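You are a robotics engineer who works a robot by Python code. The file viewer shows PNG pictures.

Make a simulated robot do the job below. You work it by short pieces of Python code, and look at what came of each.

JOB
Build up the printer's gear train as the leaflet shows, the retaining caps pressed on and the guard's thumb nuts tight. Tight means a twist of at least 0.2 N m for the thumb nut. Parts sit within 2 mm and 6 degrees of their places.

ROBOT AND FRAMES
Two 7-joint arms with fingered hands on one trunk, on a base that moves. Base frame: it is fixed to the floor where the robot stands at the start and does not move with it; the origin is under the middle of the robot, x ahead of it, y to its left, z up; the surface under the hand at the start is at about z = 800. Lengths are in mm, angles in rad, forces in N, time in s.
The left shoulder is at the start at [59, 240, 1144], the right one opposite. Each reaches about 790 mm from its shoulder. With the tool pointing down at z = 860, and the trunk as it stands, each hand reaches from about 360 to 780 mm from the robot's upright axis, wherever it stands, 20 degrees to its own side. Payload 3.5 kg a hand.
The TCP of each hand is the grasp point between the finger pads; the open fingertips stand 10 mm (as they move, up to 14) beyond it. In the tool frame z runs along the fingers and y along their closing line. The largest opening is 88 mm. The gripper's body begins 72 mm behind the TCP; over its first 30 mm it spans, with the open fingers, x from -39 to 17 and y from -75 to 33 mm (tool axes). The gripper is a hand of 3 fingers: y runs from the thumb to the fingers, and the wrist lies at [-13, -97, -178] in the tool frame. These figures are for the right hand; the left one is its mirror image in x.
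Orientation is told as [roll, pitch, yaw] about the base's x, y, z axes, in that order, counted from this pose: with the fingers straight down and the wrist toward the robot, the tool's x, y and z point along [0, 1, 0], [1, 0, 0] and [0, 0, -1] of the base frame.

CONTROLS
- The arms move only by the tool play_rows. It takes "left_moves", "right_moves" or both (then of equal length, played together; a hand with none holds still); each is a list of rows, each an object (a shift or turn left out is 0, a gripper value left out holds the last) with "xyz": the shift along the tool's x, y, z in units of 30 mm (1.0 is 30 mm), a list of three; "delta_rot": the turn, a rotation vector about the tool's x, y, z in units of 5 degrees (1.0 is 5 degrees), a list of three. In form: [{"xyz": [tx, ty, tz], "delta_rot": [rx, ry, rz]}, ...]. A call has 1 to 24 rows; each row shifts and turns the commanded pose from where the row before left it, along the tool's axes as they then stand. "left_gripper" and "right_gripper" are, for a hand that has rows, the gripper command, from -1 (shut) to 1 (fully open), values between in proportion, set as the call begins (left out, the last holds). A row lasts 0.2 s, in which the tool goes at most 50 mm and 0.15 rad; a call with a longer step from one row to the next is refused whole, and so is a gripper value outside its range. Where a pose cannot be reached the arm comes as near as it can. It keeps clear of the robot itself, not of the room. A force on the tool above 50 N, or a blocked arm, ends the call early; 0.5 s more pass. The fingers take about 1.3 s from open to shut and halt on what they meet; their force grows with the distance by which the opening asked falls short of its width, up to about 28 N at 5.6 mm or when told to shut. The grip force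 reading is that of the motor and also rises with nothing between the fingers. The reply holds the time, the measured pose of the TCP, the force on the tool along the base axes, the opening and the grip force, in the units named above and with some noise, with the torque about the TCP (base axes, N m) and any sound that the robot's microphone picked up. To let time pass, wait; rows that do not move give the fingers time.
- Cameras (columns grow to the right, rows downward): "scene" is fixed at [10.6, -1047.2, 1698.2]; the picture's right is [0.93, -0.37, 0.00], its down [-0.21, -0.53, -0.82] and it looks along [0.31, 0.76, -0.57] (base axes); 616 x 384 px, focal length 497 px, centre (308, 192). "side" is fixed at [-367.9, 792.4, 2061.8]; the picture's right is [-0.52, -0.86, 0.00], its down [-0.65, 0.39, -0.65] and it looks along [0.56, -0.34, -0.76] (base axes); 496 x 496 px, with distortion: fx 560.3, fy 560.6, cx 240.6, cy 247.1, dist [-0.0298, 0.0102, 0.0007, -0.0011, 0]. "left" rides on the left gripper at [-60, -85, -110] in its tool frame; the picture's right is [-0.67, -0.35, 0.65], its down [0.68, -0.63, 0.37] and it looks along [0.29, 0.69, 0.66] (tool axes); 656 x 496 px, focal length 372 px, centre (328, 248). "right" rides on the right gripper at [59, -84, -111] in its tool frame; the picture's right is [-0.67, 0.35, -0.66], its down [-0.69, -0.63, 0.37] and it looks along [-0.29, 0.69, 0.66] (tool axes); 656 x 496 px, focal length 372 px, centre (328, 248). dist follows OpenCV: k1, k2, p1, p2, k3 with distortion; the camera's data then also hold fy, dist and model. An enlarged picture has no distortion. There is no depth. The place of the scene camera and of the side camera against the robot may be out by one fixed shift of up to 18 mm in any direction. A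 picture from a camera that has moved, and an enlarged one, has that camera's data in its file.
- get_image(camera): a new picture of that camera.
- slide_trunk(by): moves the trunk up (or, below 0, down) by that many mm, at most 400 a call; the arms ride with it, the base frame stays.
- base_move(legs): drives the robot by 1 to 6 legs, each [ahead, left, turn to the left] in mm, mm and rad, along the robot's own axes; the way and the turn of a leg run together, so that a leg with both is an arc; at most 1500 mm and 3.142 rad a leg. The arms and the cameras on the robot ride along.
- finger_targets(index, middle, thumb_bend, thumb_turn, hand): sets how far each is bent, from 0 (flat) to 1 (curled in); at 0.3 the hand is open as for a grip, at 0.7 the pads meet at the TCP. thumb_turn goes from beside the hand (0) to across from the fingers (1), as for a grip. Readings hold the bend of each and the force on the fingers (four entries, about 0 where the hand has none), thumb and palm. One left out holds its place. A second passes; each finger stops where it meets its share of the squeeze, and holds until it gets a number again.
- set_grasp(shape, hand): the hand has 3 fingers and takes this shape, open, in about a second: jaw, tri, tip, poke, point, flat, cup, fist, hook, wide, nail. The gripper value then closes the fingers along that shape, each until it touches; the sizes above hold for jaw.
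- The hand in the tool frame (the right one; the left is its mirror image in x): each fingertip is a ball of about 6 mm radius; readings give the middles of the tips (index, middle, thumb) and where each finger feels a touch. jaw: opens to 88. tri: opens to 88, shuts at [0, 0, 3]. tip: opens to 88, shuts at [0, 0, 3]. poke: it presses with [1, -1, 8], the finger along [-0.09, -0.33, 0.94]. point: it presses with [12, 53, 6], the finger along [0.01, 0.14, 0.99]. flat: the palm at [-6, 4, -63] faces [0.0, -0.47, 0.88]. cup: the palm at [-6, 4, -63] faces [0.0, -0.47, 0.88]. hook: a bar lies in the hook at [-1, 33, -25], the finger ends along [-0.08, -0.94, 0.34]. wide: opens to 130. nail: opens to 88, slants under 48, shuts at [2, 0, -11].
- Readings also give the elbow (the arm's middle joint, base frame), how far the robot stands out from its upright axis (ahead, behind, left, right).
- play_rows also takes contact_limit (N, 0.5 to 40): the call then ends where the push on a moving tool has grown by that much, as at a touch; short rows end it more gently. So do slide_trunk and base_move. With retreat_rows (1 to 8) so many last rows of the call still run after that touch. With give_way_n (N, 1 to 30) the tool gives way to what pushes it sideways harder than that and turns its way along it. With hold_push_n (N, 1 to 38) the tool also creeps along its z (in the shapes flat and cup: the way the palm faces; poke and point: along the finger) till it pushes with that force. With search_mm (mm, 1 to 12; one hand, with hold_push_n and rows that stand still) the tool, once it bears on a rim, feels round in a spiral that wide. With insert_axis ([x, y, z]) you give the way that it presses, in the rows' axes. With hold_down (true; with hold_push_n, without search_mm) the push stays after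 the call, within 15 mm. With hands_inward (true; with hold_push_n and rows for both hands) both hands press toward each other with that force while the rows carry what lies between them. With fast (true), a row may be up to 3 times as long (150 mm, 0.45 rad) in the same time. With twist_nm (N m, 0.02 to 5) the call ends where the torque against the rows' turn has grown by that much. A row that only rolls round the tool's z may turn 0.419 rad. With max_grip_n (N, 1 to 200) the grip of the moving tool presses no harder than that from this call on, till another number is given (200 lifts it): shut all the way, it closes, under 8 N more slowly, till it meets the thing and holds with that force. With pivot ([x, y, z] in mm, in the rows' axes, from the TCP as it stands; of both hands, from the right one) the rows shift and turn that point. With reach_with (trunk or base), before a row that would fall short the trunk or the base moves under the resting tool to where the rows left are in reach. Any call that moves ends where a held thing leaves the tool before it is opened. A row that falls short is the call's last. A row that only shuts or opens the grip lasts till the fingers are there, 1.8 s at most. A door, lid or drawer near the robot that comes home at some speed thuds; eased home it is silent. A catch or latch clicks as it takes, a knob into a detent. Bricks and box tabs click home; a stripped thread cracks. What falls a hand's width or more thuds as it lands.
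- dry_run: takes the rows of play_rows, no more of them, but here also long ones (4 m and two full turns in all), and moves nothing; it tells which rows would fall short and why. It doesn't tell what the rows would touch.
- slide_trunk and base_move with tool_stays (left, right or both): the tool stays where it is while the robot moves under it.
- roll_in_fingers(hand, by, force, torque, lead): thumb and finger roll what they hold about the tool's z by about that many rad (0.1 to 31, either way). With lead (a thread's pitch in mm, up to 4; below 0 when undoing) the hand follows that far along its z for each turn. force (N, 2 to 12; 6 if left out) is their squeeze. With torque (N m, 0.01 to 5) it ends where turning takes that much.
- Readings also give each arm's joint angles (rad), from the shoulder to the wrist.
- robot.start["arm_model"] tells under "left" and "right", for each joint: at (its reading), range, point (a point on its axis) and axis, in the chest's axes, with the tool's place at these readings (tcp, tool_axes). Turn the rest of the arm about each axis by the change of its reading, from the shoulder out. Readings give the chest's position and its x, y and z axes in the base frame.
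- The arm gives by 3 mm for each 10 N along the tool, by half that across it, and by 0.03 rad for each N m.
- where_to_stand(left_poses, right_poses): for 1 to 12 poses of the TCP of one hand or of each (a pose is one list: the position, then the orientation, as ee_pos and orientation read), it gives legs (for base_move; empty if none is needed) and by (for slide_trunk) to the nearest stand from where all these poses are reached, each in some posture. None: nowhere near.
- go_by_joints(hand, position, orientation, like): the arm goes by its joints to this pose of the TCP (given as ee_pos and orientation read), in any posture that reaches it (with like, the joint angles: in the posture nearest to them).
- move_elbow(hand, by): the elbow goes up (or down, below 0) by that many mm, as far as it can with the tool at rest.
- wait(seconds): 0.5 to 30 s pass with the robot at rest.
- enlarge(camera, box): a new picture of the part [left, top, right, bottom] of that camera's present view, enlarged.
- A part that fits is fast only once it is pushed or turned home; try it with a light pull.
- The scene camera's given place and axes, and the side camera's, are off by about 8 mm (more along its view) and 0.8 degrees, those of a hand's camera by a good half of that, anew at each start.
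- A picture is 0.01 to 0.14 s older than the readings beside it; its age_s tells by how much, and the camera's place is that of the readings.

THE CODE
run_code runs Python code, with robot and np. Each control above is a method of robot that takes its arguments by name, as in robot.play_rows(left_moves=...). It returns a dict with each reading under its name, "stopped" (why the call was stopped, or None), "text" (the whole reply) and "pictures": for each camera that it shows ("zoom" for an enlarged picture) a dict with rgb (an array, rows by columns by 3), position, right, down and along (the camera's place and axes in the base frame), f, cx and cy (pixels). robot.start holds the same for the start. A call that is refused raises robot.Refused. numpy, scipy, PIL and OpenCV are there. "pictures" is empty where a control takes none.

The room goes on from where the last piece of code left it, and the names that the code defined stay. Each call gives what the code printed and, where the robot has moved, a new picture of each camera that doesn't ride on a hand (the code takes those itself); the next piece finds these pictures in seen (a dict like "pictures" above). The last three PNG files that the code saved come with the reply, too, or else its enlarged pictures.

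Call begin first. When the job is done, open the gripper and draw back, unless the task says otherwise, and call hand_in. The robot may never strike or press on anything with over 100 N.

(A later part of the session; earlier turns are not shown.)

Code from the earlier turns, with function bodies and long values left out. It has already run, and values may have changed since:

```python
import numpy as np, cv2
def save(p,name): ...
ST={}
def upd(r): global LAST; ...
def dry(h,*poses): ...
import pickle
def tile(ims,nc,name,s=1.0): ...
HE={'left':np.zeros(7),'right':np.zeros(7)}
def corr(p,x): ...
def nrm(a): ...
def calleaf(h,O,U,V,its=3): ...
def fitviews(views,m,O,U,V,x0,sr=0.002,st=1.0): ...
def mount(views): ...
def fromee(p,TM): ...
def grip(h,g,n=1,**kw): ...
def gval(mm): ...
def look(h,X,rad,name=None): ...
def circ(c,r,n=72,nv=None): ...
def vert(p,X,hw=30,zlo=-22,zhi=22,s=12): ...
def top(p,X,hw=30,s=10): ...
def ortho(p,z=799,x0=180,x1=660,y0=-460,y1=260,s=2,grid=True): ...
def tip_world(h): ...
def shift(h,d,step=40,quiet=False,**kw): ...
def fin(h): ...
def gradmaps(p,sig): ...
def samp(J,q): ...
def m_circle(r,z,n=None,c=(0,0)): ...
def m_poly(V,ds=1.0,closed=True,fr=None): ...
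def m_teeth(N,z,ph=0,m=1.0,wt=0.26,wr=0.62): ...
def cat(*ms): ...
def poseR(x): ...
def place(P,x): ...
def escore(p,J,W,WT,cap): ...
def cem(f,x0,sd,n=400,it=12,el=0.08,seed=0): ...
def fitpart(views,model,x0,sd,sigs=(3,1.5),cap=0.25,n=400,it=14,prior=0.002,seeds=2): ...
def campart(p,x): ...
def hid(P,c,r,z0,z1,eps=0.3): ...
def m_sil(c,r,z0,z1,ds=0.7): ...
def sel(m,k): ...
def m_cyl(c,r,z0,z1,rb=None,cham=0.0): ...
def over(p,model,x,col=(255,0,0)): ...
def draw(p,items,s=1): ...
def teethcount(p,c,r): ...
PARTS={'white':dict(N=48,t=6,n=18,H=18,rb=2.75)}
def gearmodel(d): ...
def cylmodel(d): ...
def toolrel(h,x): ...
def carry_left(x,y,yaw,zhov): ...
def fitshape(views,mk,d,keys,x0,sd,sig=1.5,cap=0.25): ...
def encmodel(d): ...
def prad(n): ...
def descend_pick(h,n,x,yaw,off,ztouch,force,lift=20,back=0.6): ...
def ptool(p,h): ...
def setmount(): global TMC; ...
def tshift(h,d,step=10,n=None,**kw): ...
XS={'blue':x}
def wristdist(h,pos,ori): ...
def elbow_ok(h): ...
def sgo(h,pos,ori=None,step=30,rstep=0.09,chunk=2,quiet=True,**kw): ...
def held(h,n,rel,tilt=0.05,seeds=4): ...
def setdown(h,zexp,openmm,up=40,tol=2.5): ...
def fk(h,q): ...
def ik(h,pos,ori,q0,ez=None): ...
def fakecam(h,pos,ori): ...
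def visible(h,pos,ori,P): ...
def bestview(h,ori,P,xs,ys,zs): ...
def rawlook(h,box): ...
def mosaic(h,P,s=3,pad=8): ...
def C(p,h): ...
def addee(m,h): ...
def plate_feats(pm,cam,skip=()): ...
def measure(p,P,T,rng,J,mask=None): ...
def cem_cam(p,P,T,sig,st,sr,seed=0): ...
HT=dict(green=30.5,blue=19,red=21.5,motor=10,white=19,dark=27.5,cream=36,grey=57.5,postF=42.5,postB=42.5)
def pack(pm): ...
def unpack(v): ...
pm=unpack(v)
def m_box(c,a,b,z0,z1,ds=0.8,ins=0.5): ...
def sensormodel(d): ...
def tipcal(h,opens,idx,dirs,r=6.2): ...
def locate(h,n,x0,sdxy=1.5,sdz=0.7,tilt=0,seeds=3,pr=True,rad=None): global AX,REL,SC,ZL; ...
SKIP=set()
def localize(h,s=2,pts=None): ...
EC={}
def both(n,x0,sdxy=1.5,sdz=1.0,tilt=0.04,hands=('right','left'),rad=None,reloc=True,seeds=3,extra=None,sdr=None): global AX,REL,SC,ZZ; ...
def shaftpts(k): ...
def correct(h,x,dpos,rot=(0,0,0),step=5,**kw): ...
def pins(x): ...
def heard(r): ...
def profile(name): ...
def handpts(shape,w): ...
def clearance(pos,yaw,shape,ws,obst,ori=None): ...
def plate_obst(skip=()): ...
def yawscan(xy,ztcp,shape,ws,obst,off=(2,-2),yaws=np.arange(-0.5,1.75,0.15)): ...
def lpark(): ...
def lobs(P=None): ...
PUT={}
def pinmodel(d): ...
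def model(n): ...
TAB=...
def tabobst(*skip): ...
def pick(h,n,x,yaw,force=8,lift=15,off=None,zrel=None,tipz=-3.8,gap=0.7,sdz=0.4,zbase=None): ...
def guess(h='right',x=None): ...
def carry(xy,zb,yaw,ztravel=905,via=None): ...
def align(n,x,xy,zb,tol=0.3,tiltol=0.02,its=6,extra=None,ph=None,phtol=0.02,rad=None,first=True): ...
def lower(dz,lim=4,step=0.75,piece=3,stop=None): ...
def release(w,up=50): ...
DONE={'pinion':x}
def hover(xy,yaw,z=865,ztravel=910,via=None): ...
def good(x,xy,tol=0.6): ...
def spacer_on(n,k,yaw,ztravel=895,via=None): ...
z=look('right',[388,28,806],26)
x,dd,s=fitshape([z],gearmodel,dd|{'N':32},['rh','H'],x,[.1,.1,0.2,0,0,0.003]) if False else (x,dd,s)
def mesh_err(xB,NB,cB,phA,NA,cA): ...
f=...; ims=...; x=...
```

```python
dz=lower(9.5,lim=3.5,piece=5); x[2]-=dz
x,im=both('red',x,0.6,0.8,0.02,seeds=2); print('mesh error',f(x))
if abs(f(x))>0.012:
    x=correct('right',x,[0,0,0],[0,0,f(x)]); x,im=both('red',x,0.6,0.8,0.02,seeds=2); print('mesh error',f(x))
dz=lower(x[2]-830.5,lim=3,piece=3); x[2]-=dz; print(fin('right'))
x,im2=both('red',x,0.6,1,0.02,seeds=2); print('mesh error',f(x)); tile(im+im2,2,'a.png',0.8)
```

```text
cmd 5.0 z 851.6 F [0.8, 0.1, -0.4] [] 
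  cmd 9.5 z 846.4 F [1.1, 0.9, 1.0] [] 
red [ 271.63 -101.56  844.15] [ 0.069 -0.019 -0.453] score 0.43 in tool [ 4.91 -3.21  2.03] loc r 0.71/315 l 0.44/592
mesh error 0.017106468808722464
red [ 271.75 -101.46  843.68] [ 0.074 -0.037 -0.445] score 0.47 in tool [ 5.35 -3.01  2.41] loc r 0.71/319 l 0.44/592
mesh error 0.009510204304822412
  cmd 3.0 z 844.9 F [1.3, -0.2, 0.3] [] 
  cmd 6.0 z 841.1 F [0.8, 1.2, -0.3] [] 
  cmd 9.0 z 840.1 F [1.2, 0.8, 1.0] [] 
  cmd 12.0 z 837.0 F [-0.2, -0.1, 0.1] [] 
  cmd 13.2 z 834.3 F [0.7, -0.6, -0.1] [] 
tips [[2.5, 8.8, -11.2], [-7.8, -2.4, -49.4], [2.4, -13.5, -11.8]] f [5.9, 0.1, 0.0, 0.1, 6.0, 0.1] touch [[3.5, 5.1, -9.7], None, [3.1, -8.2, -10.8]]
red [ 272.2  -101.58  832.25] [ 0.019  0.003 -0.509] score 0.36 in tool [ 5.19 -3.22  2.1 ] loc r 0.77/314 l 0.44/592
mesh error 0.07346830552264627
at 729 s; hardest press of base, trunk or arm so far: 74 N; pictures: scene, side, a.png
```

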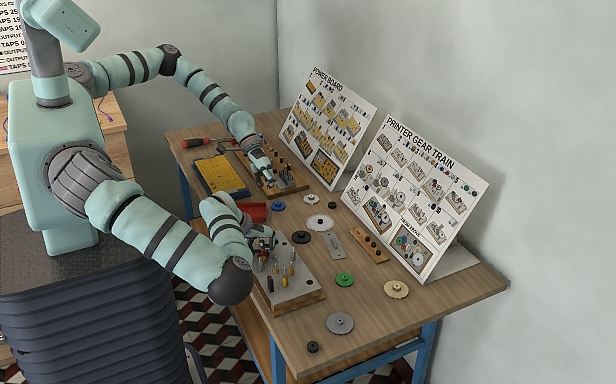

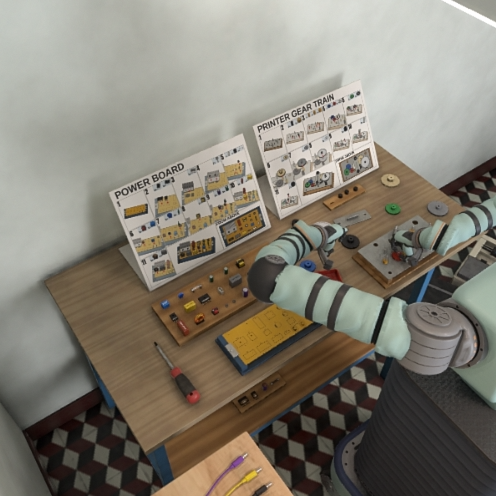

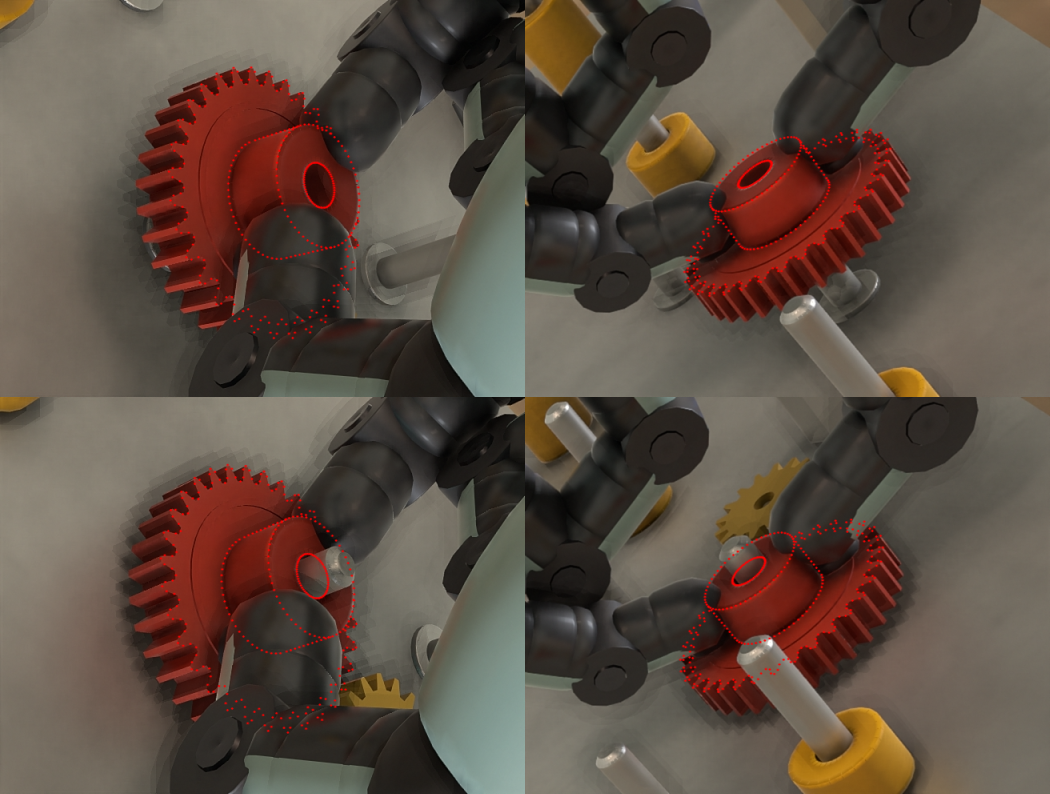

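```python
dz=lower(3,lim=3,piece=3)
release(22,45)
x,im=both('red',[*pm['red'],831,0,0,x[5]],0.4,0.7,0.01,seeds=3); DONE['red']=x; SKIP.add('red')
xp,im2=both('pinion',DONE['pinion'],0.3,0.3,0.005,seeds=5,reloc=False); print(DONE['pinion'][5],xp[5]); DONE['pinion']=xp; print('mesh error',f(x))
z=corr(look('right',[268,-116,838],14),EC['right'])
tile([im[0],im2[0],z],3,'a.png')
```

```text
cmd 3.0 z 833.3 F [0.5, 0.0, 0.8] [] STOP
red [ 272.06 -102.1   830.94] [-0.001  0.001 -0.459] score 0.59 in tool [ 8.57 -4.34 46.71] loc r 0.67/333 l 0.47/592
pinion [ 265.38 -124.96  831.06] [-0.001 -0.003 -0.932] score 0.55 in tool [-14.46 -10.36  47.49] loc r 0.77/285
-0.9341072149461197 -0.9323851924080127
mesh error 0.022564895707501864
at 735 s; hardest press of base, trunk or arm so far: 74 N; pictures: scene, side, a.png
```

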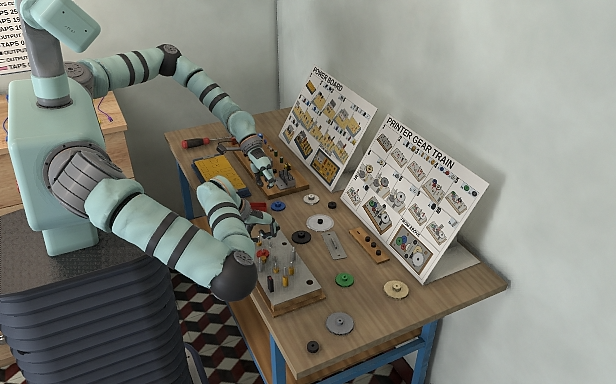

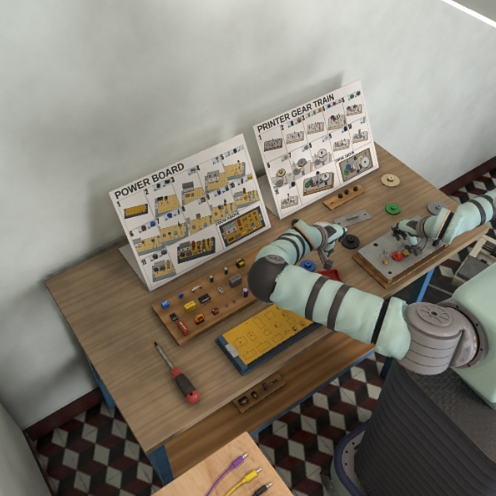

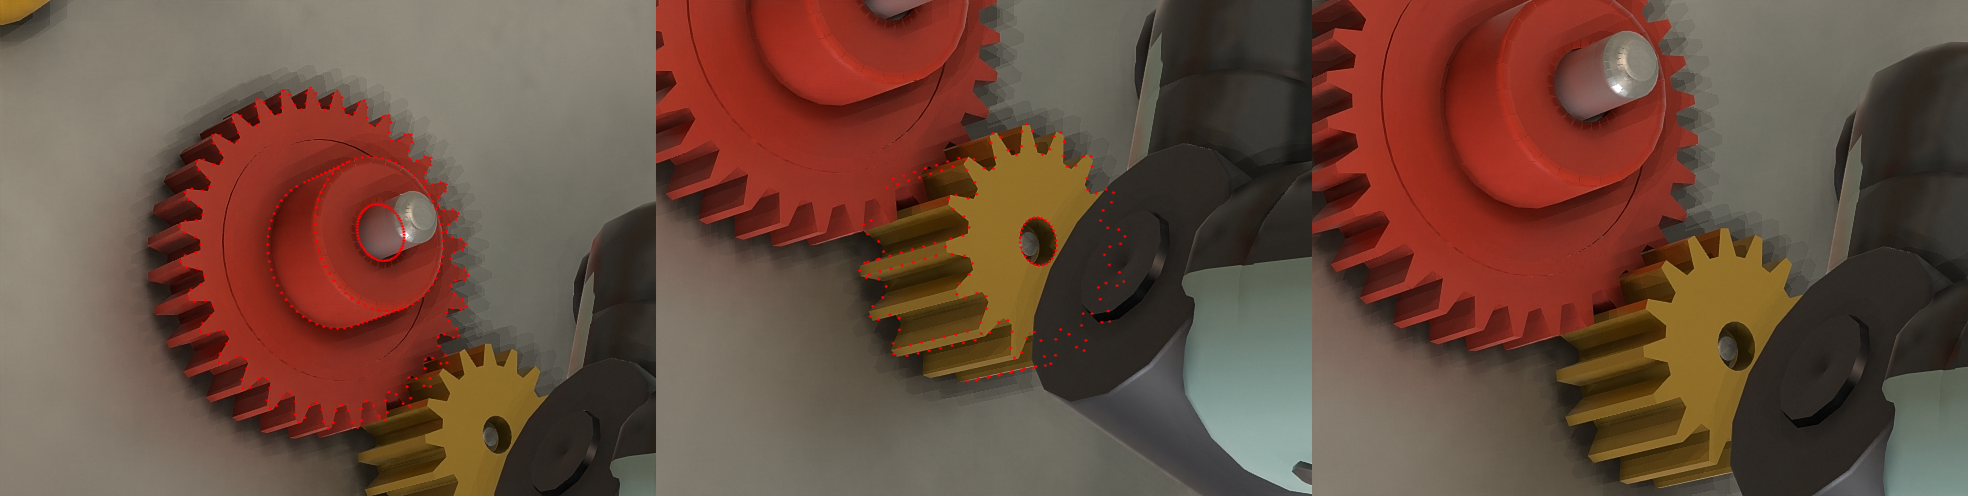

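```python
PUT['redg']=(*pm['red'],17,837); PUT['redhub']=(*pm['red'],7.5,845)
yawscan(XS['blue'],803,'nail',(12,30),tabobst('blue'))
yawscan(pm['blue'],834.5,'nail',(12,26),plate_obst(['blue']))
print(dry('right',([393,126,850],[0,0,1.3]),([393,126,802],[0,0,1.3])).split('\n')[0])
```

```text
-0.50:-2.7(tray0.00) -0.35:-8.3(tray0.00) -0.20:-8.3(tray0.00) -0.05:-8.3(tray0.12) 0.10:-7.5(tray0.12) 0.25:-6.5(tray0.25) 0.40:-1.9(tray0.25) 0.55:1.5(tray0.38) 0.70:6.4(tray0.38) 0.85:11.9(tray0.38) 1.00:10.7(board0.38) 1.15:8.9(board0.25) 1.30:5.1(board0.25) 1.45:4.0(board0.25) 1.60:5.2(board0.12)
-0.50:-7.2(green) -0.35:-2.4(green) -0.20:2.4(green) -0.05:5.3(spgreen) 0.10:3.9(redg) 0.25:1.8(redhub) 0.40:-2.1(redhub) 0.55:-5.4(red) 0.70:-8.0(red) 0.85:-4.2(red) 1.00:-1.4(redhub) 1.15:2.8(redhub) 1.30:4.3(redg) 1.45:6.4(redg) 1.60:8.8(redg)
right hand would fall short: row 8 (row 8: the arm would meet the other arm; short by 42.0 mm and 0.0 rad; the last pose is in reach with the trunk moved by -50.0 mm; with reach_with the robot looks for a place from which the rows are in reach)
at 735 s; hardest press of base, trunk or arm so far: 74 N; pictures: scene, side
```

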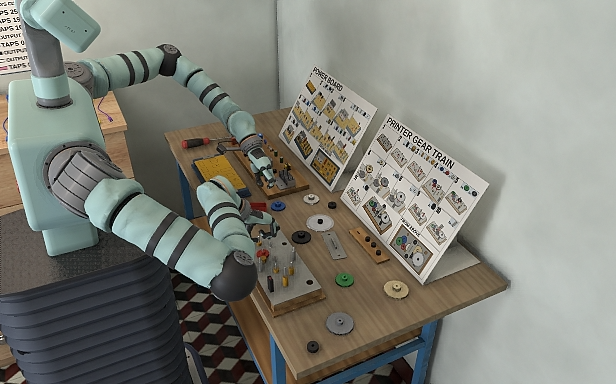

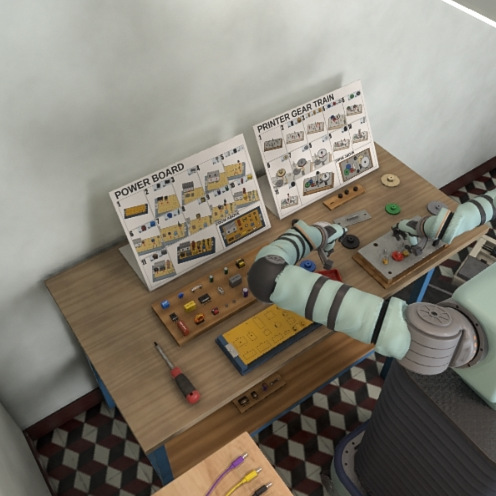

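```python
grip('right',gval(30),2); ims=[]
if lpark() and hover(XS['blue'],0.9,850,ztravel=895):
    x,a=locate('right','blue',XS['blue'],2,0.4,seeds=5)
    x,ims=pick('right','blue',x,0.9,force=8,zrel=3.6,off=(2.9,-2.2),sdz=0.5)
    if x is not None:
        for k in('blue','bluehub'): TAB.pop(k)
        ph0=x[5]
        if carry(pm['blue'],866,1.5,ztravel=885):
            x=guess(); x[5]=ph0+0.6
            f=lambda x: mesh_err(x,44,pm['blue'],DONE['red'][5],32,pm['red'])
            x,im=align('blue',x,pm['blue'],851,extra=shaftpts('blue'),tol=0.45,ph=f,phtol=0.01); ims+=im; print('mesh error',f(x))
tile(ims,2,'a.png',0.8)
```

```text
blue [392.74 123.45 800.29] [0.    0.    0.032] score 0.83 in tool [-0.57 -4.62 49.6 ] [0.007 0.002]
blue [391.88 123.22 800.28] [0.    0.    0.033] score 0.71 in tool [ 3.48 -2.17 18.06] [-0.001  0.002]
before grip [ 2.96 -2.63  4.12] score 0.69 [392.44 123.17 800.7    0.     0.     0.03]
F [0.5, 0.4, -0.5] open 11.5 tips [[1.5, 10.5, -9.4], [-6.3, -2.8, -47.4], [1.9, -14.4, -11.6]] f [6.8, 0.0, 0.0, 0.0, 7.0, 0.0] touch [[2.9, 6.6, -7.8], None, [3.0, -9.5, -11.2]]
blue [390.07 122.96 816.56] [-0.029 -0.003  0.042] score 0.61 in tool [ 4.67 -2.67  3.97] [0.018 0.022]
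tips [[1.5, 10.5, -9.4], [-6.8, -2.3, -50.0], [1.9, -14.4, -11.6]] f [6.1, 0.0, 0.1, 0.1, 6.0, 0.0] touch [[4.1, 7.0, -10.5], None, [3.8, -9.9, -11.1]]
tips [[1.9, 9.6, -10.0], [-6.8, -2.5, -46.8], [1.2, -13.3, -10.8]] f [3.3, 0.0, 0.0, 0.0, 3.1, 0.1] touch [[4.2, 6.2, -10.1], None, [3.8, -10.3, -10.4]]
blue [300.34 -76.54 864.49] [-0.031 -0.028  0.633] score 0.55 in tool [ 5.62 -3.77  4.12] loc r 0.70/213 l 0.43/544
blue [300.84 -77.05 851.94] [-0.003 -0.006  0.59 ] score 0.54 in tool [ 5.6  -3.64  4.35] loc r 0.63/200 l 0.41/544
blue [300.53 -78.09 849.65] [-0.003 -0.004  0.587] score 0.52 in tool [ 5.65 -3.84  4.11] loc r 0.61/197 l 0.41/544
blue [301.75 -78.43 851.12] [-0.004 -0.005  0.588] score 0.54 in tool [ 5.63 -3.79  4.16] loc r 0.59/203 l 0.42/544
blue [301.05 -78.04 850.6 ] [-0.004 -0.005  0.587] score 0.54 in tool [ 5.63 -3.76  4.2 ] loc r 0.65/193 l 0.41/544
left over [-0.22 -0.28 -0.4 ] [-0.004 -0.005]
mesh error 0.0006248538166653689
at 764 s; hardest press of base, trunk or arm so far: 74 N; pictures: scene, side, a.png
```

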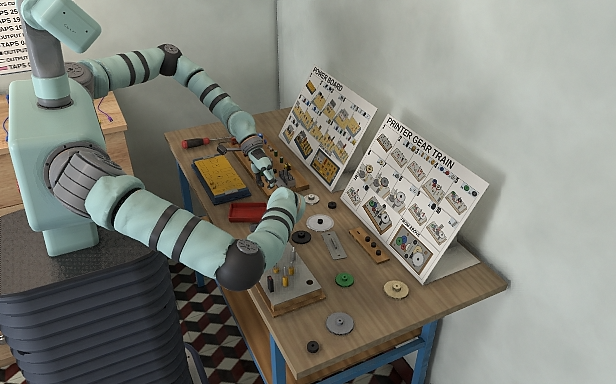

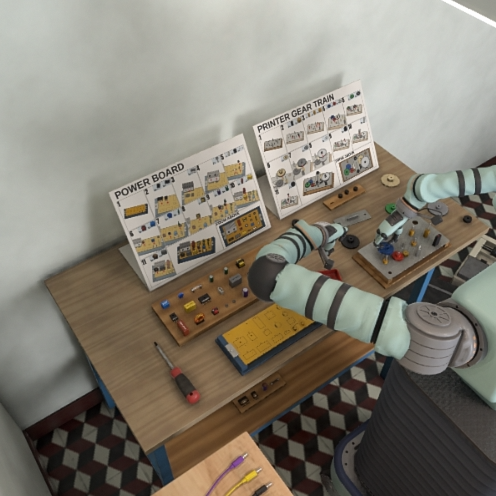

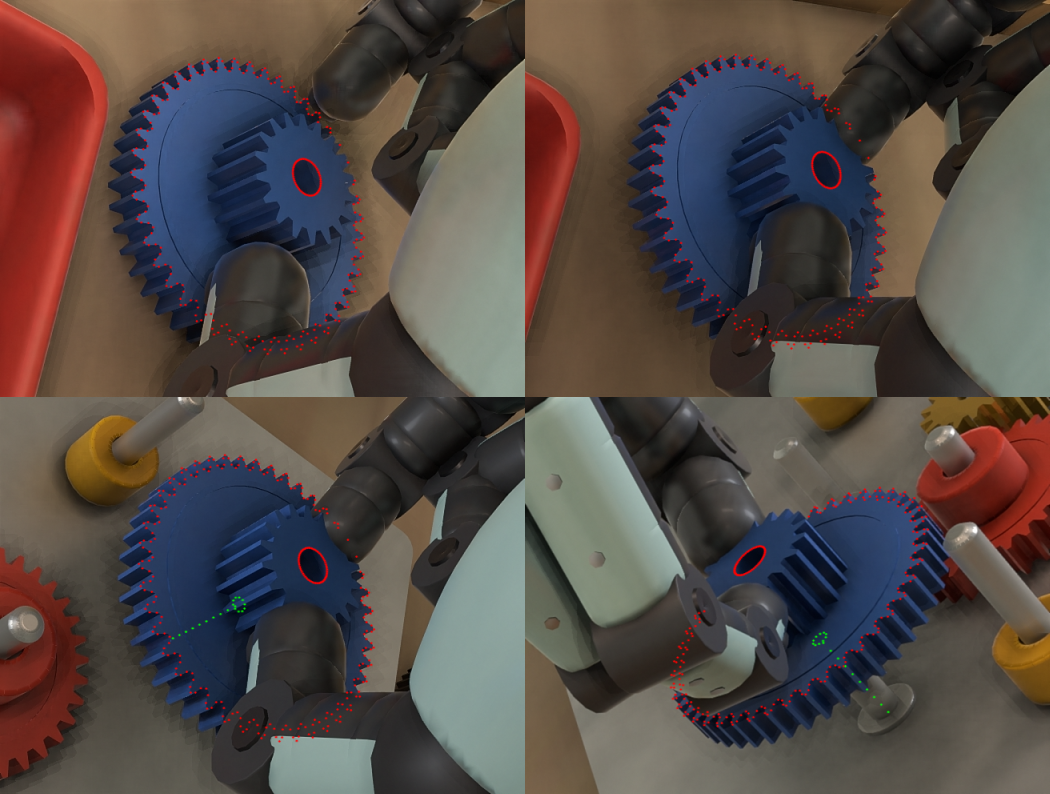

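```python
def gear_down(n,x,k,zmesh,zseat,f,phtol=0.01,w=26,up=45):
    dz=lower(5,lim=3.5,piece=5)
    if dz<3.3: print('did not enter'); return None,[]
    if x[2]-dz>zmesh+2.5: dz+=lower(x[2]-dz-zmesh-2,lim=3.5,step=1.5,piece=8)
    x=x.copy(); x[2]-=dz
    x,im=both(n,x,0.7,0.8,0.025,seeds=3); print('mesh error',round(f(x),4))
    if x[2]>zmesh+5: print('stuck high'); return None,im
    if abs(f(x))>phtol:
        x=correct('right',x,[0,0,0],[0,0,f(x)]); x,im=both(n,x,0.6,0.8,0.02,seeds=2); print('mesh error',round(f(x),4))
    dz=lower(x[2]-zseat+2.5,lim=3,piece=4); x[2]-=dz; print(fin('right'))
    if x[2]>zseat+2:
        x,im2=both(n,x,0.6,1,0.02,seeds=2); print('not down'); return None,im+im2
    if not release(w,up): return None,im
    x,im2=both(n,[*pm[k],zseat,0,0,x[5]],0.4,0.7,0.01,seeds=4); print('mesh error',round(f(x),4)); DONE[n]=x; SKIP.add(k)
    return x,im+im2
x,ims=gear_down('blue',x,'blue',837,831,f); tile(ims,2,'a.png',0.8)
```

```text
cmd 5.0 z 851.2 F [0.4, -1.7, 1.3] [] 
  cmd 7.1 z 843.9 F [1.3, 0.4, 1.1] [] 
blue [301.47 -77.93 839.7 ] [-0.027 -0.067  0.559] score 0.50 in tool [ 5.66 -4.03  3.78] loc r 0.66/189 l 0.39/544
mesh error 0.029
blue [301.58 -77.71 839.36] [-0.024 -0.072  0.599] score 0.54 in tool [ 5.43 -3.71  4.04] loc r 0.69/184 l 0.38/544
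mesh error -0.0112
  cmd 4.0 z 840.6 F [2.6, -1.3, 1.2] [] 
  cmd 8.0 z 835.7 F [2.3, -2.3, 0.3] [] STOP
tips [[2.8, 8.7, -10.2], [-6.8, -1.6, -49.5], [0.5, -14.0, -11.5]] f [6.5, 0.0, 0.0, 0.1, 8.0, 0.1] touch [[4.6, 6.0, -7.7], None, [3.9, -10.2, -7.5]]
blue [300.9  -77.75 830.99] [-0.    -0.     0.605] score 0.69 in tool [ 3.82 -6.72 49.06] loc r 0.60/197 l 0.44/544
mesh error -0.0168
at 776 s; hardest press of base, trunk or arm so far: 74 N; pictures: scene, side, a.png
```

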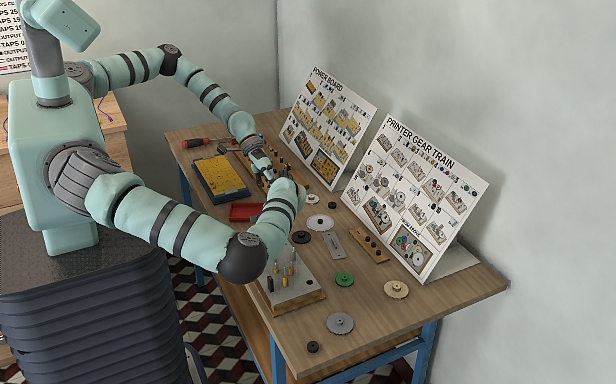

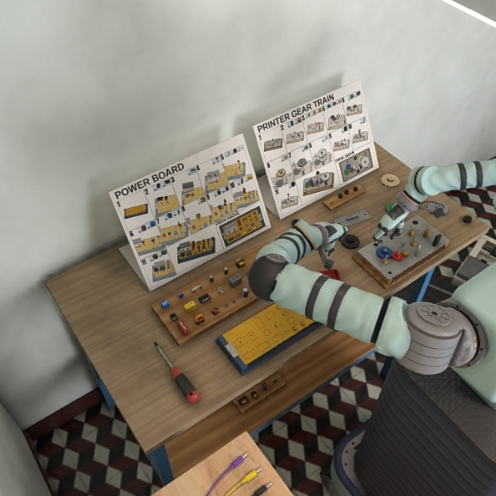

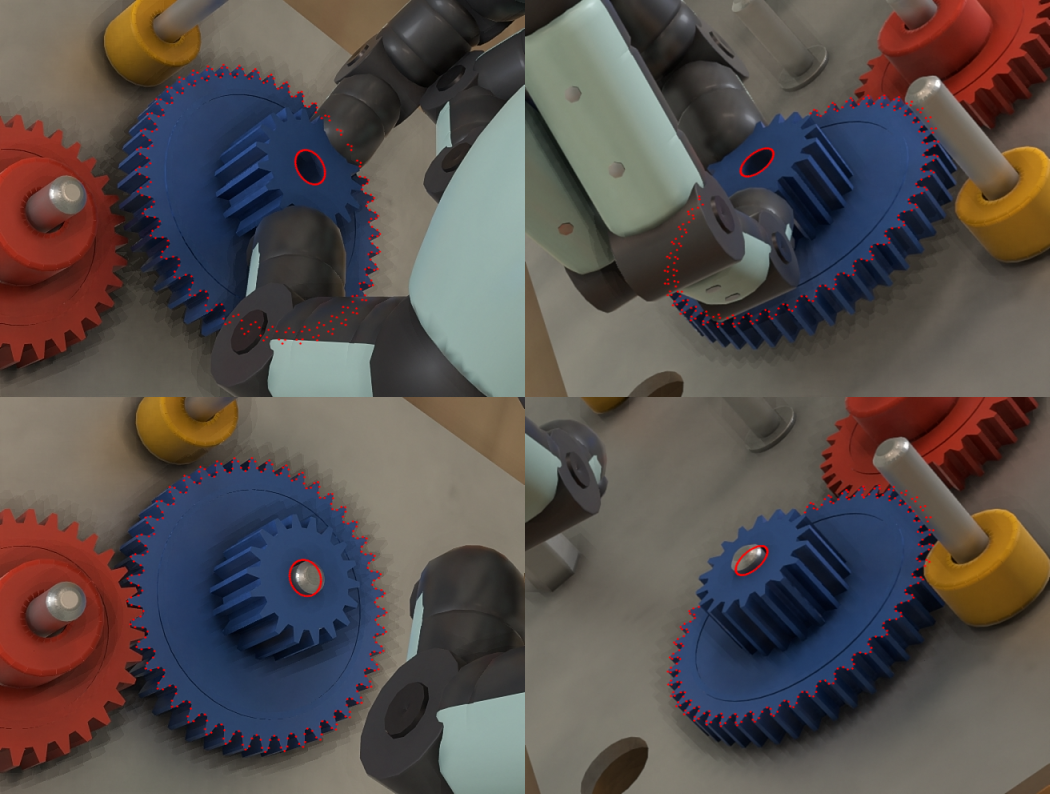

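```python
PUT['blueg']=(*pm['blue'],23,837); PUT['bluehub']=(*pm['blue'],10,848)
yawscan((501.3,119.5),803,'nail',(12,30),tabobst('white'))
yawscan(pm['white'],835,'nail',(12,26),plate_obst(['white']),yaws=np.arange(0.5,1.05,0.06))
grip('right',gval(30),2); lpark(); hover((400,20),0.5,900,ztravel=900)
print(dry('right',([501,119,850],[0,0,0.4]),([501,119,802],[0,0,0.4])).split('\n')[0])
r=upd(robot.slide_trunk(by=-100,tool_stays='both',contact_limit=15)); print(r['stopped'],ST['chest position'],ST['left_elbow'],ST['right_elbow'])
print(dry('right',([501,119,850],[0,0,0.4]),([501,119,802],[0,0,0.4])).split('\n')[0])
```

```text
-0.50:20.4(nut1) -0.35:25.2(nut1) -0.20:30.5(nut1) -0.05:35.0(nut1) 0.10:38.2(nut1) 0.25:41.9(nut1) 0.40:45.5(nut1) 0.55:40.0(board1.00) 0.70:33.5(board1.00) 0.85:27.2(board1.00) 1.00:21.7(board1.00) 1.15:18.0(board1.00) 1.30:16.6(board1.00) 1.45:14.2(board0.88) 1.60:13.3(board0.88)
0.50:-2.2(postFhex) 0.56:-0.7(postFhex) 0.62:1.2(postFhex) 0.68:3.1(postFhex) 0.74:5.1(postFhex) 0.80:5.9(spSd) 0.86:4.3(dark) 0.92:2.4(dark) 0.98:0.5(dark) 1.04:-1.4(dark)
right hand would fall short: row 4 (row 4: the arm is stretched; short by 36.0 mm and 0.0 rad; the last pose is in reach with the trunk moved by -100.0 mm; with reach_with the robot looks for a place from which the rows are in reach)
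None [-106.1, 25.5, 1101.5] [39.1, 480.0, 1297.1] [239.4, -318.0, 1054.9]
every row is in reach
at 794 s; hardest press of base, trunk or arm so far: 74 N; pictures: scene, side
```

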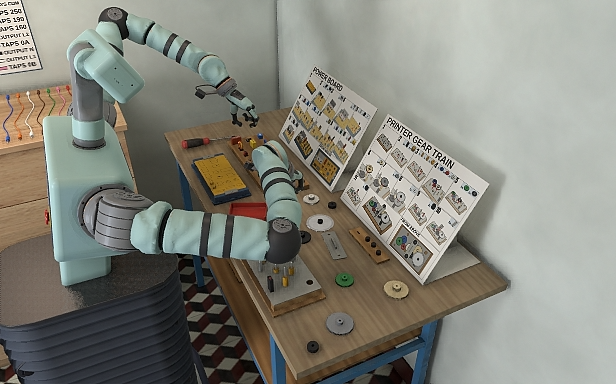

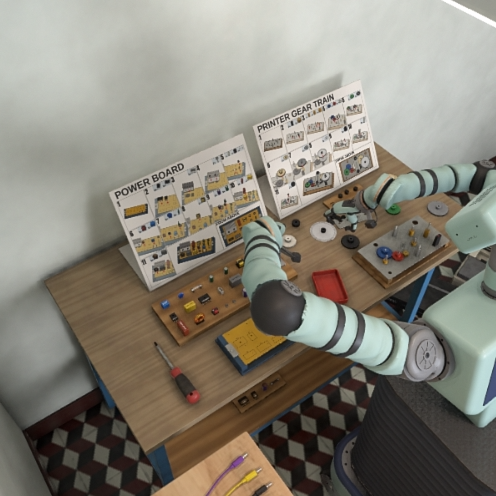

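```python
def elbow_ok(h):
    e=np.array(ST[h+'_elbow'])
    if h=='left' and e[1]>430 and e[0]<150: return e[2]>1080
    return e[2]>(1030 if h=='left' else 990)
ims=[]; upd(robot.move_elbow(hand='right',by=80)); print(ST['right_elbow'])
if hover((501.3,119.5),0.4,850,ztravel=880):
    x,a=locate('right','white',[501.3,119.5,799.8],2,0.4,seeds=6)
    x,ims=pick('right','white',x,0.4,force=8,zrel=3.8,off=(1.8,-2.2),sdz=0.5); print(ST['right_elbow'])
    if x is not None:
        for k in('white','whitehub'): TAB.pop(k)
        ph0=x[5]
        sgo('right',[480,90,850],None,chunk=4); sgo('right',[420,10,870],[0,0,0.6],chunk=4)
        r=upd(robot.slide_trunk(by=100,tool_stays='both')); print(r['stopped'],fin('right'),ST['right_elbow'])
        if carry(pm['white'],882,0.78,ztravel=888):
            x=guess(); x[5]=ph0+0.38
            x,im=both('white',x,1.5,1,0.03,seeds=4,extra=shaftpts('white')); ims+=im
tile(ims,2,'a.png',0.8)
```

```text
[252.6, -317.5, 1126.7]
white [500.75 117.28 800.6 ] [ 0.     0.    -0.011] score 0.80 in tool [ 0.56 -0.13 49.7 ] [ 0.002 -0.003]
white [500.96 119.19 800.61] [ 0.     0.    -0.008] score 0.72 in tool [ 2.55 -1.77 18.93] [0.001 0.005]
before grip [ 1.87 -2.23  3.77] score 0.66 [500.72 119.12 800.34   0.     0.    -0.01]
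F [0.1, -0.2, -0.3] open 11.6 tips [[1.9, 9.9, -10.7], [-6.8, -1.8, -48.7], [2.1, -13.2, -11.6]] f [6.5, 0.0, 0.0, 0.0, 6.4, 0.0] touch [[0.8, 5.3, -7.8], None, [2.2, -10.1, -10.5]]
white [498.43 117.82 815.81] [-0.004  0.029 -0.037] score 0.53 in tool [ 2.46 -3.04  3.79] [-0.007  0.034]
tips [[1.9, 9.9, -10.7], [-6.8, -1.8, -48.7], [2.1, -13.2, -11.6]] f [6.4, 0.0, 0.1, 0.0, 6.4, 0.1] touch [[1.2, 5.3, -7.9], None, [2.5, -9.8, -9.6]]
[262.2, -169.5, 1063.8]
None tips [[1.9, 9.9, -10.7], [-6.8, -1.8, -48.7], [2.1, -13.2, -11.6]] f [6.3, 0.1, 0.1, 0.0, 6.1, 0.1] touch [[0.9, 6.6, -8.8], None, [1.2, -10.0, -9.5]] [217.7, -291.9, 1156.4]
tips [[1.9, 9.9, -10.7], [-6.8, -1.8, -48.7], [2.1, -13.2, -11.6]] f [6.1, 0.0, 0.0, 0.0, 6.1, 0.0] touch [[1.1, 5.4, -9.2], None, [1.9, -9.7, -10.8]]
white [ 294.67 -137.37  881.33] [-0.007  0.058  0.342] score 0.46 in tool [ 3.11 -3.58  3.46] loc r 0.69/287 l 0.58/496
at 818 s; hardest press of base, trunk or arm so far: 74 N; pictures: scene, side, a.png
```

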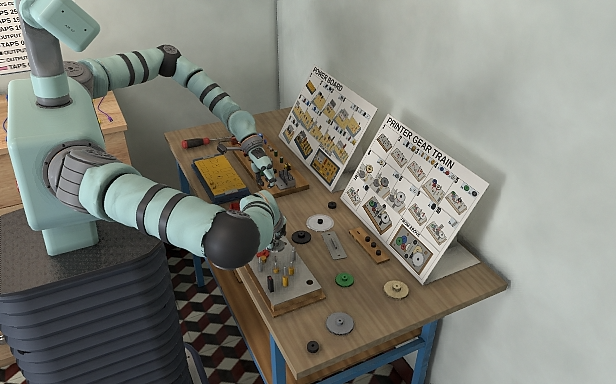

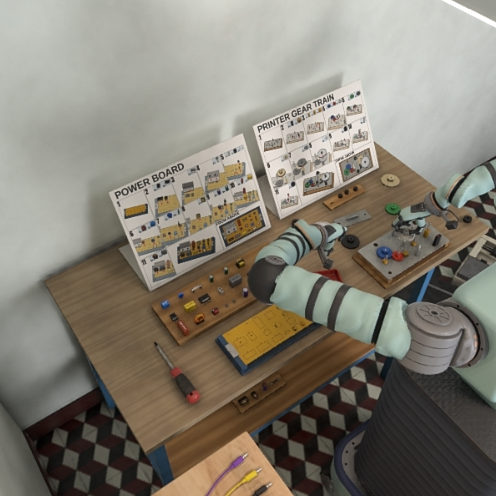

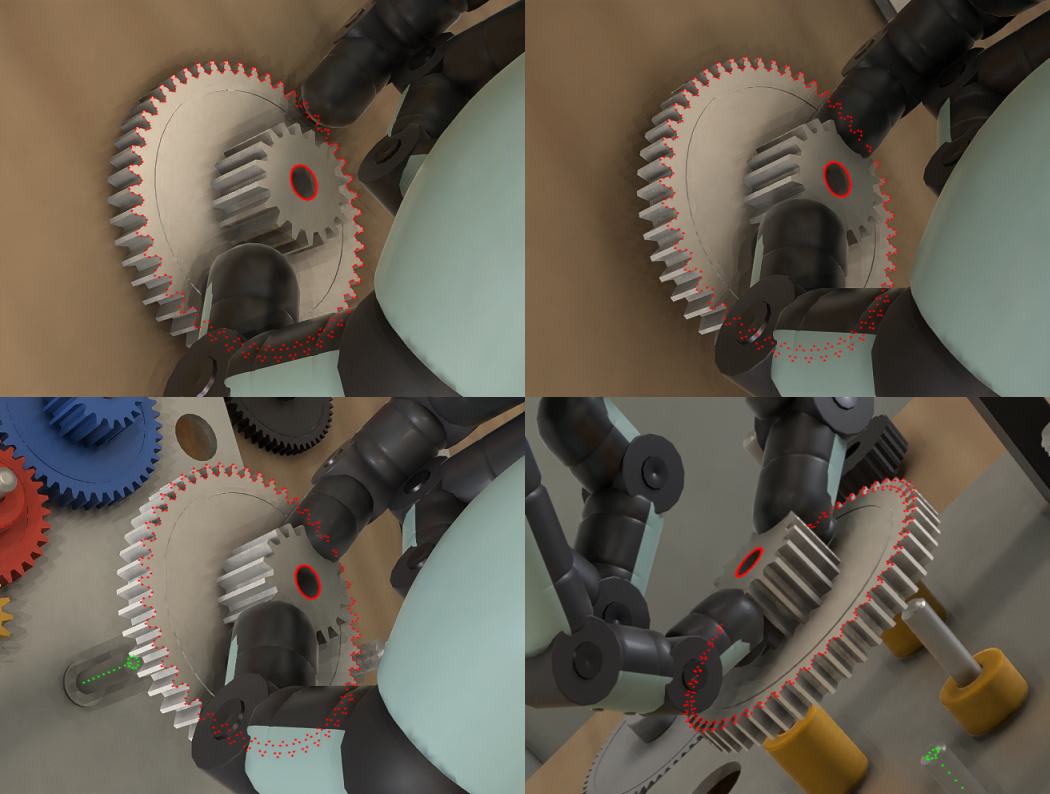

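```python
f=lambda x: mesh_err(x,48,pm['white'],DONE['pinion'][5],16,pm['motor'])
x,ims=align('white',x,pm['white'],851,extra=shaftpts('white'),tol=0.45,ph=f,phtol=0.01,first=False); print('mesh error',f(x),ST['right_orientation'])
if good(x,pm['white']):
    x,ims=gear_down('white',x,'white',842,831,f)
tile(ims,2,'a.png',0.8)
```

```text
white [ 294.36 -137.62  850.26] [0.001 0.01  0.306] score 0.48 in tool [ 3.15 -3.6   3.43] loc r 0.72/252 l 0.47/496
white [ 294.48 -137.5   850.78] [0.002 0.01  0.307] score 0.49 in tool [ 3.13 -3.6   3.41] loc r 0.71/254 l 0.47/496
white [ 294.11 -138.9   851.49] [0.003 0.009 0.308] score 0.49 in tool [ 3.14 -3.57  3.44] loc r 0.70/262 l 0.48/496
left over [-0.02 -0.21  0.49] [0.003 0.009]
mesh error -0.00027436219109312765 [-0.029, -0.04, 0.751]
  cmd 5.0 z 850.8 F [-0.6, -0.5, 0.0] [] 
  cmd 2.7 z 849.2 F [-0.5, -0.5, -0.2] [] 
white [ 293.88 -138.86  843.94] [0.002 0.01  0.31 ] score 0.50 in tool [ 3.13 -3.57  3.48] loc r 0.71/235 l 0.44/496
mesh error -0.0022
  cmd 4.0 z 843.9 F [-0.4, 0.0, -1.2] [] 
  cmd 8.0 z 840.4 F [-1.2, 0.5, 0.5] [] 
  cmd 12.0 z 835.5 F [-1.2, 0.2, -0.1] [] 
  cmd 15.4 z 833.6 F [-1.1, 0.6, 1.7] [] STOP
tips [[2.8, 9.7, -10.8], [-6.8, -1.8, -48.7], [1.7, -14.3, -12.5]] f [7.2, 0.0, 0.1, 0.1, 7.6, 0.0] touch [[1.4, 5.8, -8.9], None, [0.8, -10.1, -9.9]]
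white [ 294.31 -138.54  831.  ] [-0.    -0.     0.309] score 0.71 in tool [ 5.92 -4.75 47.81] loc r 0.63/292 l 0.54/496
mesh error -0.0011
at 834 s; hardest press of base, trunk or arm so far: 74 N; pictures: scene, side, a.png
```

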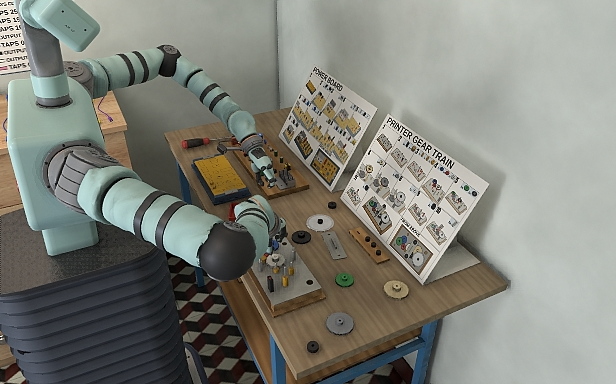

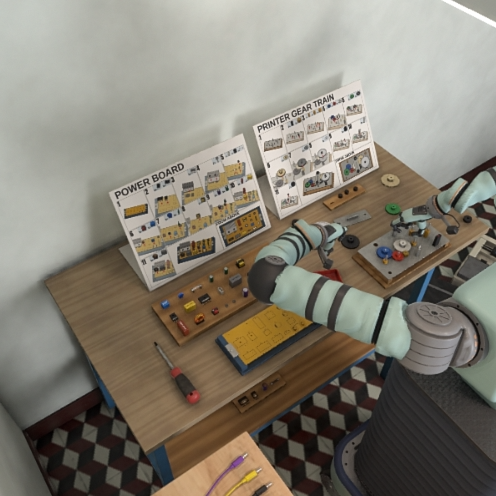

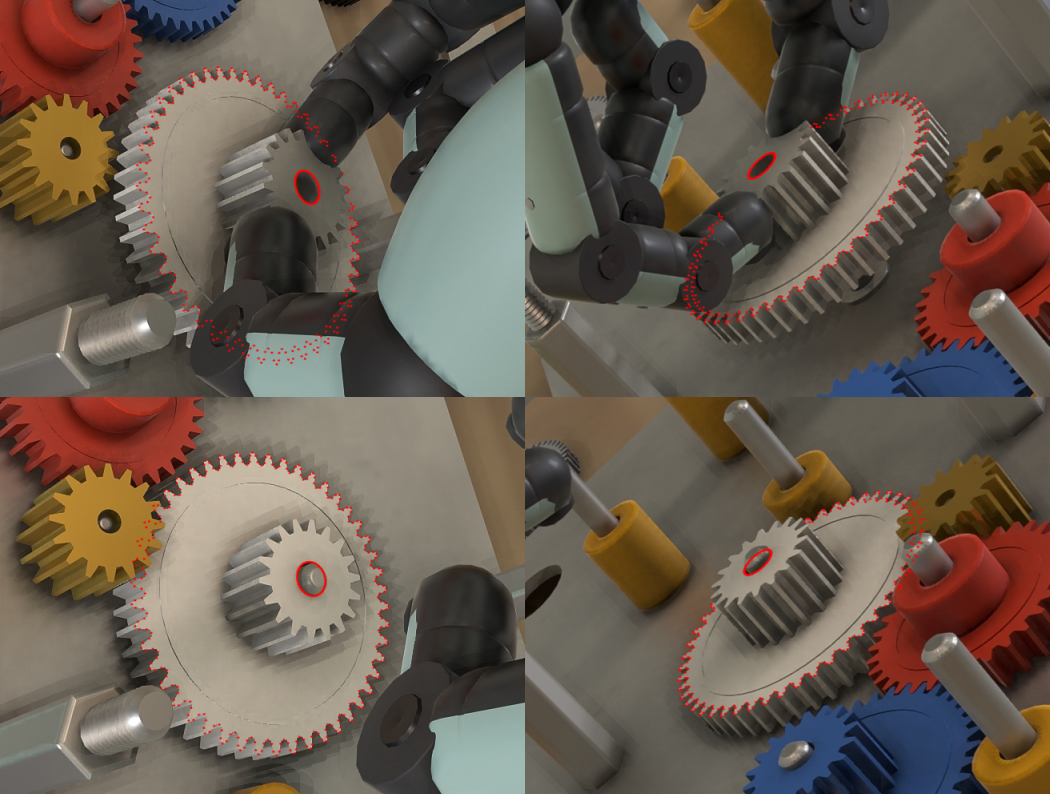

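```python
PUT['whiteg']=(*pm['white'],25,837); PUT['whitehub']=(*pm['white'],10,848)
def hubphase(n,hands=('right','left')):
    c=DONE[n]; vs=[corr(look(h,c[:3]+[0,0,15],16),EC[h]) for h in hands]
    x,s=fitpart(vs,lambda p,x:m_teeth(18,17),np.r_[c[:3],0,0,0],[.2,.2,.2,0,0,0.12],seeds=5,sigs=(3,1.2),it=8); print(n,'hub',x.round(3),round(s,2))
    return x[5],over(vs[0],lambda p,x:m_teeth(18,17),x)
HP={}; HP['white'],a=hubphase('white'); HP['blue'],b=hubphase('blue')
grip('right',gval(27),2)
hover((442,-240),0.4,850,ztravel=905)
PARTS['green']=dict(N=46,t=6,rh=7.5,H=14,rb=2.75)
x,c=locate('right','green',[445,-238,799.8],3,0.3,seeds=8); XS['green']=x
x_,dd,s=fitshape([ZL],gearmodel,PARTS['green'],['rh','H'],x,[.2,.2,0.3,0,0,0.005],sig=2); print(x_,dd,s)
tile([a,b,c],3,'a.png',0.8)
yawscan(x,802.6,'nail',(10,26),tabobst('green'))
yawscan(pm['green'],842.6,'nail',(10,24),plate_obst(['green','spgreen']))
yawscan(pm['dark'],843.6,'nail',(12,26),plate_obst(['dark','spSd']))
```

```text
white hub [ 294.296 -138.511  830.993    0.       0.      -0.101] 0.73
blue hub [300.88  -77.781 830.986   0.      0.      0.132] 0.69
green [ 442.32 -240.35  800.16] [ 0.     0.    -0.052] score 0.80 in tool [ 1.18  1.65 50.25] [0.001 0.004]
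[ 442.36239436 -240.3534875   800.07321175    0.            0.           -0.05158026] {'N': 46.0, 't': 6.0, 'rh': 7.49, 'H': 14.14, 'rb': 2.75} 0.80714163488205
-0.50:31.4(wood21) -0.35:28.7(wood22) -0.20:27.0(wood22) -0.05:25.7(wood23) 0.10:25.7(wood24) 0.25:26.1(wood24) 0.40:27.5(wood25) 0.55:29.6(wood25) 0.70:32.4(wood26) 0.85:35.9(wood26) 1.00:40.3(wood26) 1.15:45.3(wood26) 1.30:50.6(wood26) 1.45:56.2(wood26) 1.60:61.2(wood26)
-0.50:-1.4(bluehub) -0.35:-1.1(bluehub) -0.20:-0.1(bluehub) -0.05:2.3(bluehub) 0.10:5.2(bluehub) 0.25:8.1(bluehub) 0.40:9.7(blueg) 0.55:10.3(blueg) 0.70:11.0(blueg) 0.85:12.0(blueg) 1.00:10.4(redhub) 1.15:6.1(red) 1.30:2.1(red) 1.45:0.0(red) 1.60:0.7(red)
-0.50:-8.7(postF) -0.35:-7.5(postFhex) -0.20:-2.0(postFhex) -0.05:3.0(cream) 0.10:6.1(cream) 0.25:8.3(postB) 0.40:5.2(postB) 0.55:6.3(postB) 0.70:6.1(whitehub) 0.85:2.9(whitehub) 1.00:0.9(whitehub) 1.15:0.2(whitehub) 1.30:-0.0(whitehub) 1.45:0.1(whitehub) 1.60:-0.0(spL)
at 840 s; hardest press of base, trunk or arm so far: 74 N; pictures: scene, side, a.png
```

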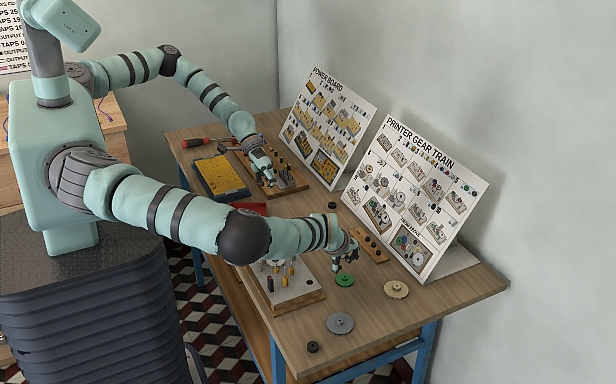

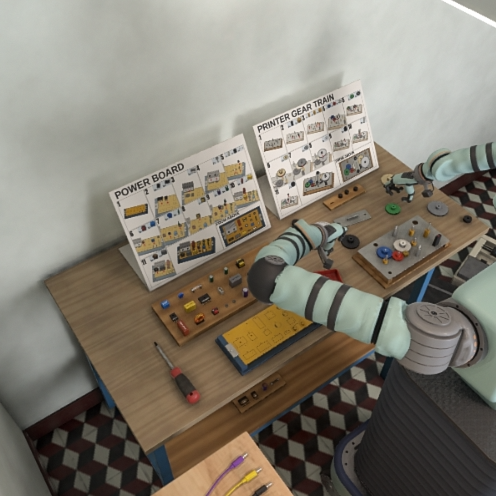

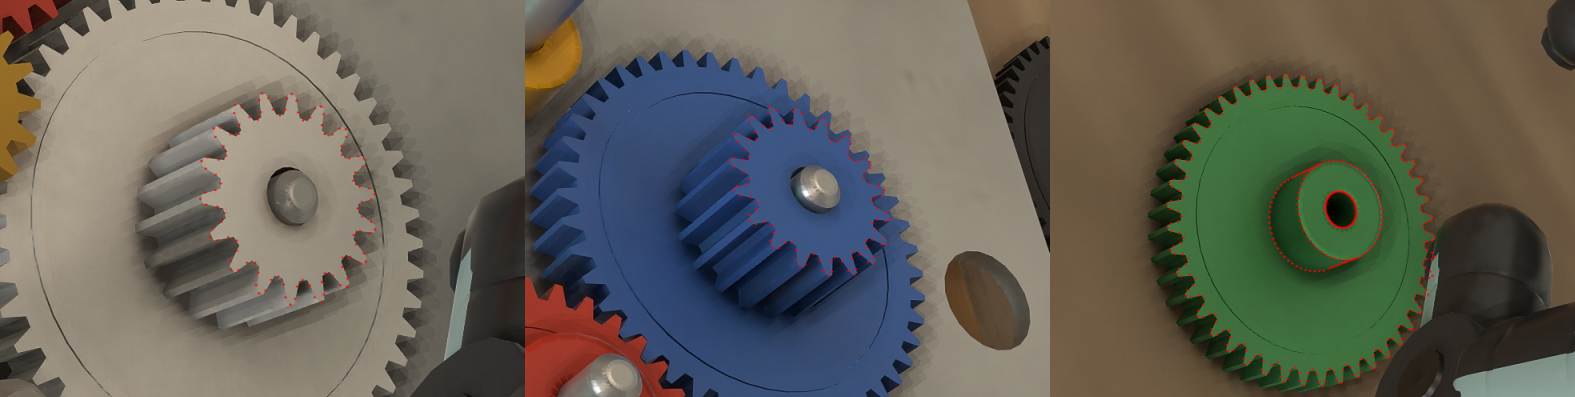

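```python
x,ims=pick('right','green',XS['green'],0.5,force=7,zrel=2.5,off=(2.1,-2.2),sdz=0.5)
if x is not None:
    for k in('green','greenhub'): TAB.pop(k)
    ph0=x[5]
    if carry(pm['green'],870,0.55,ztravel=893,via=[(400,-110,0.55)]):
        x=guess(); x[5]=ph0+0.05
        f=lambda x: mesh_err(x,46,pm['green'],HP['blue'],18,pm['blue'])
        x,im=align('green',x,pm['green'],862.5,extra=shaftpts('green'),tol=0.45,ph=f,phtol=0.01); ims=ims[1:]+im[1:]; print('mesh error',f(x))
        if good(x,pm['green']):
            x,im=gear_down('green',x,'green',848,840,f,w=22); ims+=im
tile(ims,3,'a.png',0.7)
```

```text
green [ 442.91 -240.72  800.29] [ 0.    0.   -0.05] score 0.63 in tool [ 3.68 -2.71 16.74] [ 0.006 -0.002]
before grip [ 1.75 -2.22  2.43] score 0.61 [ 443.25 -239.83  800.88    0.      0.     -0.05]
F [-0.7, 0.3, 0.8] open 9.4 tips [[3.5, 8.9, -10.0], [-7.5, -2.9, -47.9], [2.0, -14.3, -12.5]] f [5.3, 0.0, 0.0, 0.0, 5.4, 0.1] touch [[1.2, 5.6, -8.9], None, [1.9, -9.8, -11.2]]
green [ 441.37 -241.35  816.61] [-0.029  0.052 -0.137] score 0.47 in tool [ 2.08 -3.52  1.95] [0.004 0.059]
tips [[3.5, 8.9, -10.0], [-6.6, -2.5, -49.1], [2.0, -14.3, -12.5]] f [5.1, 0.0, 0.0, 0.0, 5.2, 0.0] touch [[2.4, 4.6, -8.9], None, [1.2, -9.1, -10.3]]
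tips [[3.0, 8.2, -10.9], [-7.1, -1.6, -50.0], [1.5, -14.0, -10.6]] f [5.8, 0.0, 0.0, 0.0, 5.8, 0.0] touch [[3.3, 5.6, -10.8], None, [1.9, -8.6, -10.6]]
green [275.34 -58.94 869.08] [-0.007  0.014 -0.26 ] score 0.47 in tool [ 2.43 -3.79  1.98] loc r 0.73/148 l 0.40/448
green [275.76 -58.9  861.84] [-0.006  0.016 -0.297] score 0.48 in tool [ 2.43 -3.77  2.02] loc r 0.73/149 l 0.38/448
green [274.47 -59.19 862.25] [-0.01   0.001 -0.296] score 0.48 in tool [ 2.46 -3.75  2.06] loc r 0.75/149 l 0.38/448
green [275.42 -59.04 862.57] [-0.005 -0.001 -0.304] score 0.48 in tool [ 2.44 -3.79  1.96] loc r 0.75/149 l 0.40/448
left over [0.12 0.07 0.07] [-0.005 -0.001]
mesh error 0.0011042974440917674
  cmd 5.0 z 862.1 F [-0.4, -0.5, 0.4] [] 
  cmd 7.8 z 852.6 F [0.1, -0.6, 0.5] [] 
green [275.2  -58.96 850.1 ] [-0.014 -0.01  -0.307] score 0.45 in tool [ 2.25 -3.77  2.02] loc r 0.75/150 l 0.40/448
mesh error 0.0034
  cmd 4.0 z 848.9 F [0.2, 0.8, -0.4] [] 
  cmd 8.0 z 843.9 F [-1.0, 0.1, 0.3] [] 
  cmd 12.0 z 842.5 F [-0.4, 0.0, 0.9] [] STOP
tips [[3.0, 8.2, -10.9], [-7.1, -1.6, -50.0], [1.5, -14.0, -10.6]] f [6.7, 0.0, 0.0, 0.1, 7.0, 0.1] touch [[1.8, 4.2, -10.1], None, [2.5, -8.8, -10.4]]
green [275.43 -59.05 839.87] [-0.001  0.002 -0.314] score 0.59 in tool [ 3.27 -4.39 45.73] loc r 0.76/147 l 0.38/448
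mesh error 0.0102
at 868 s; hardest press of base, trunk or arm so far: 74 N; pictures: scene, side, a.png
```

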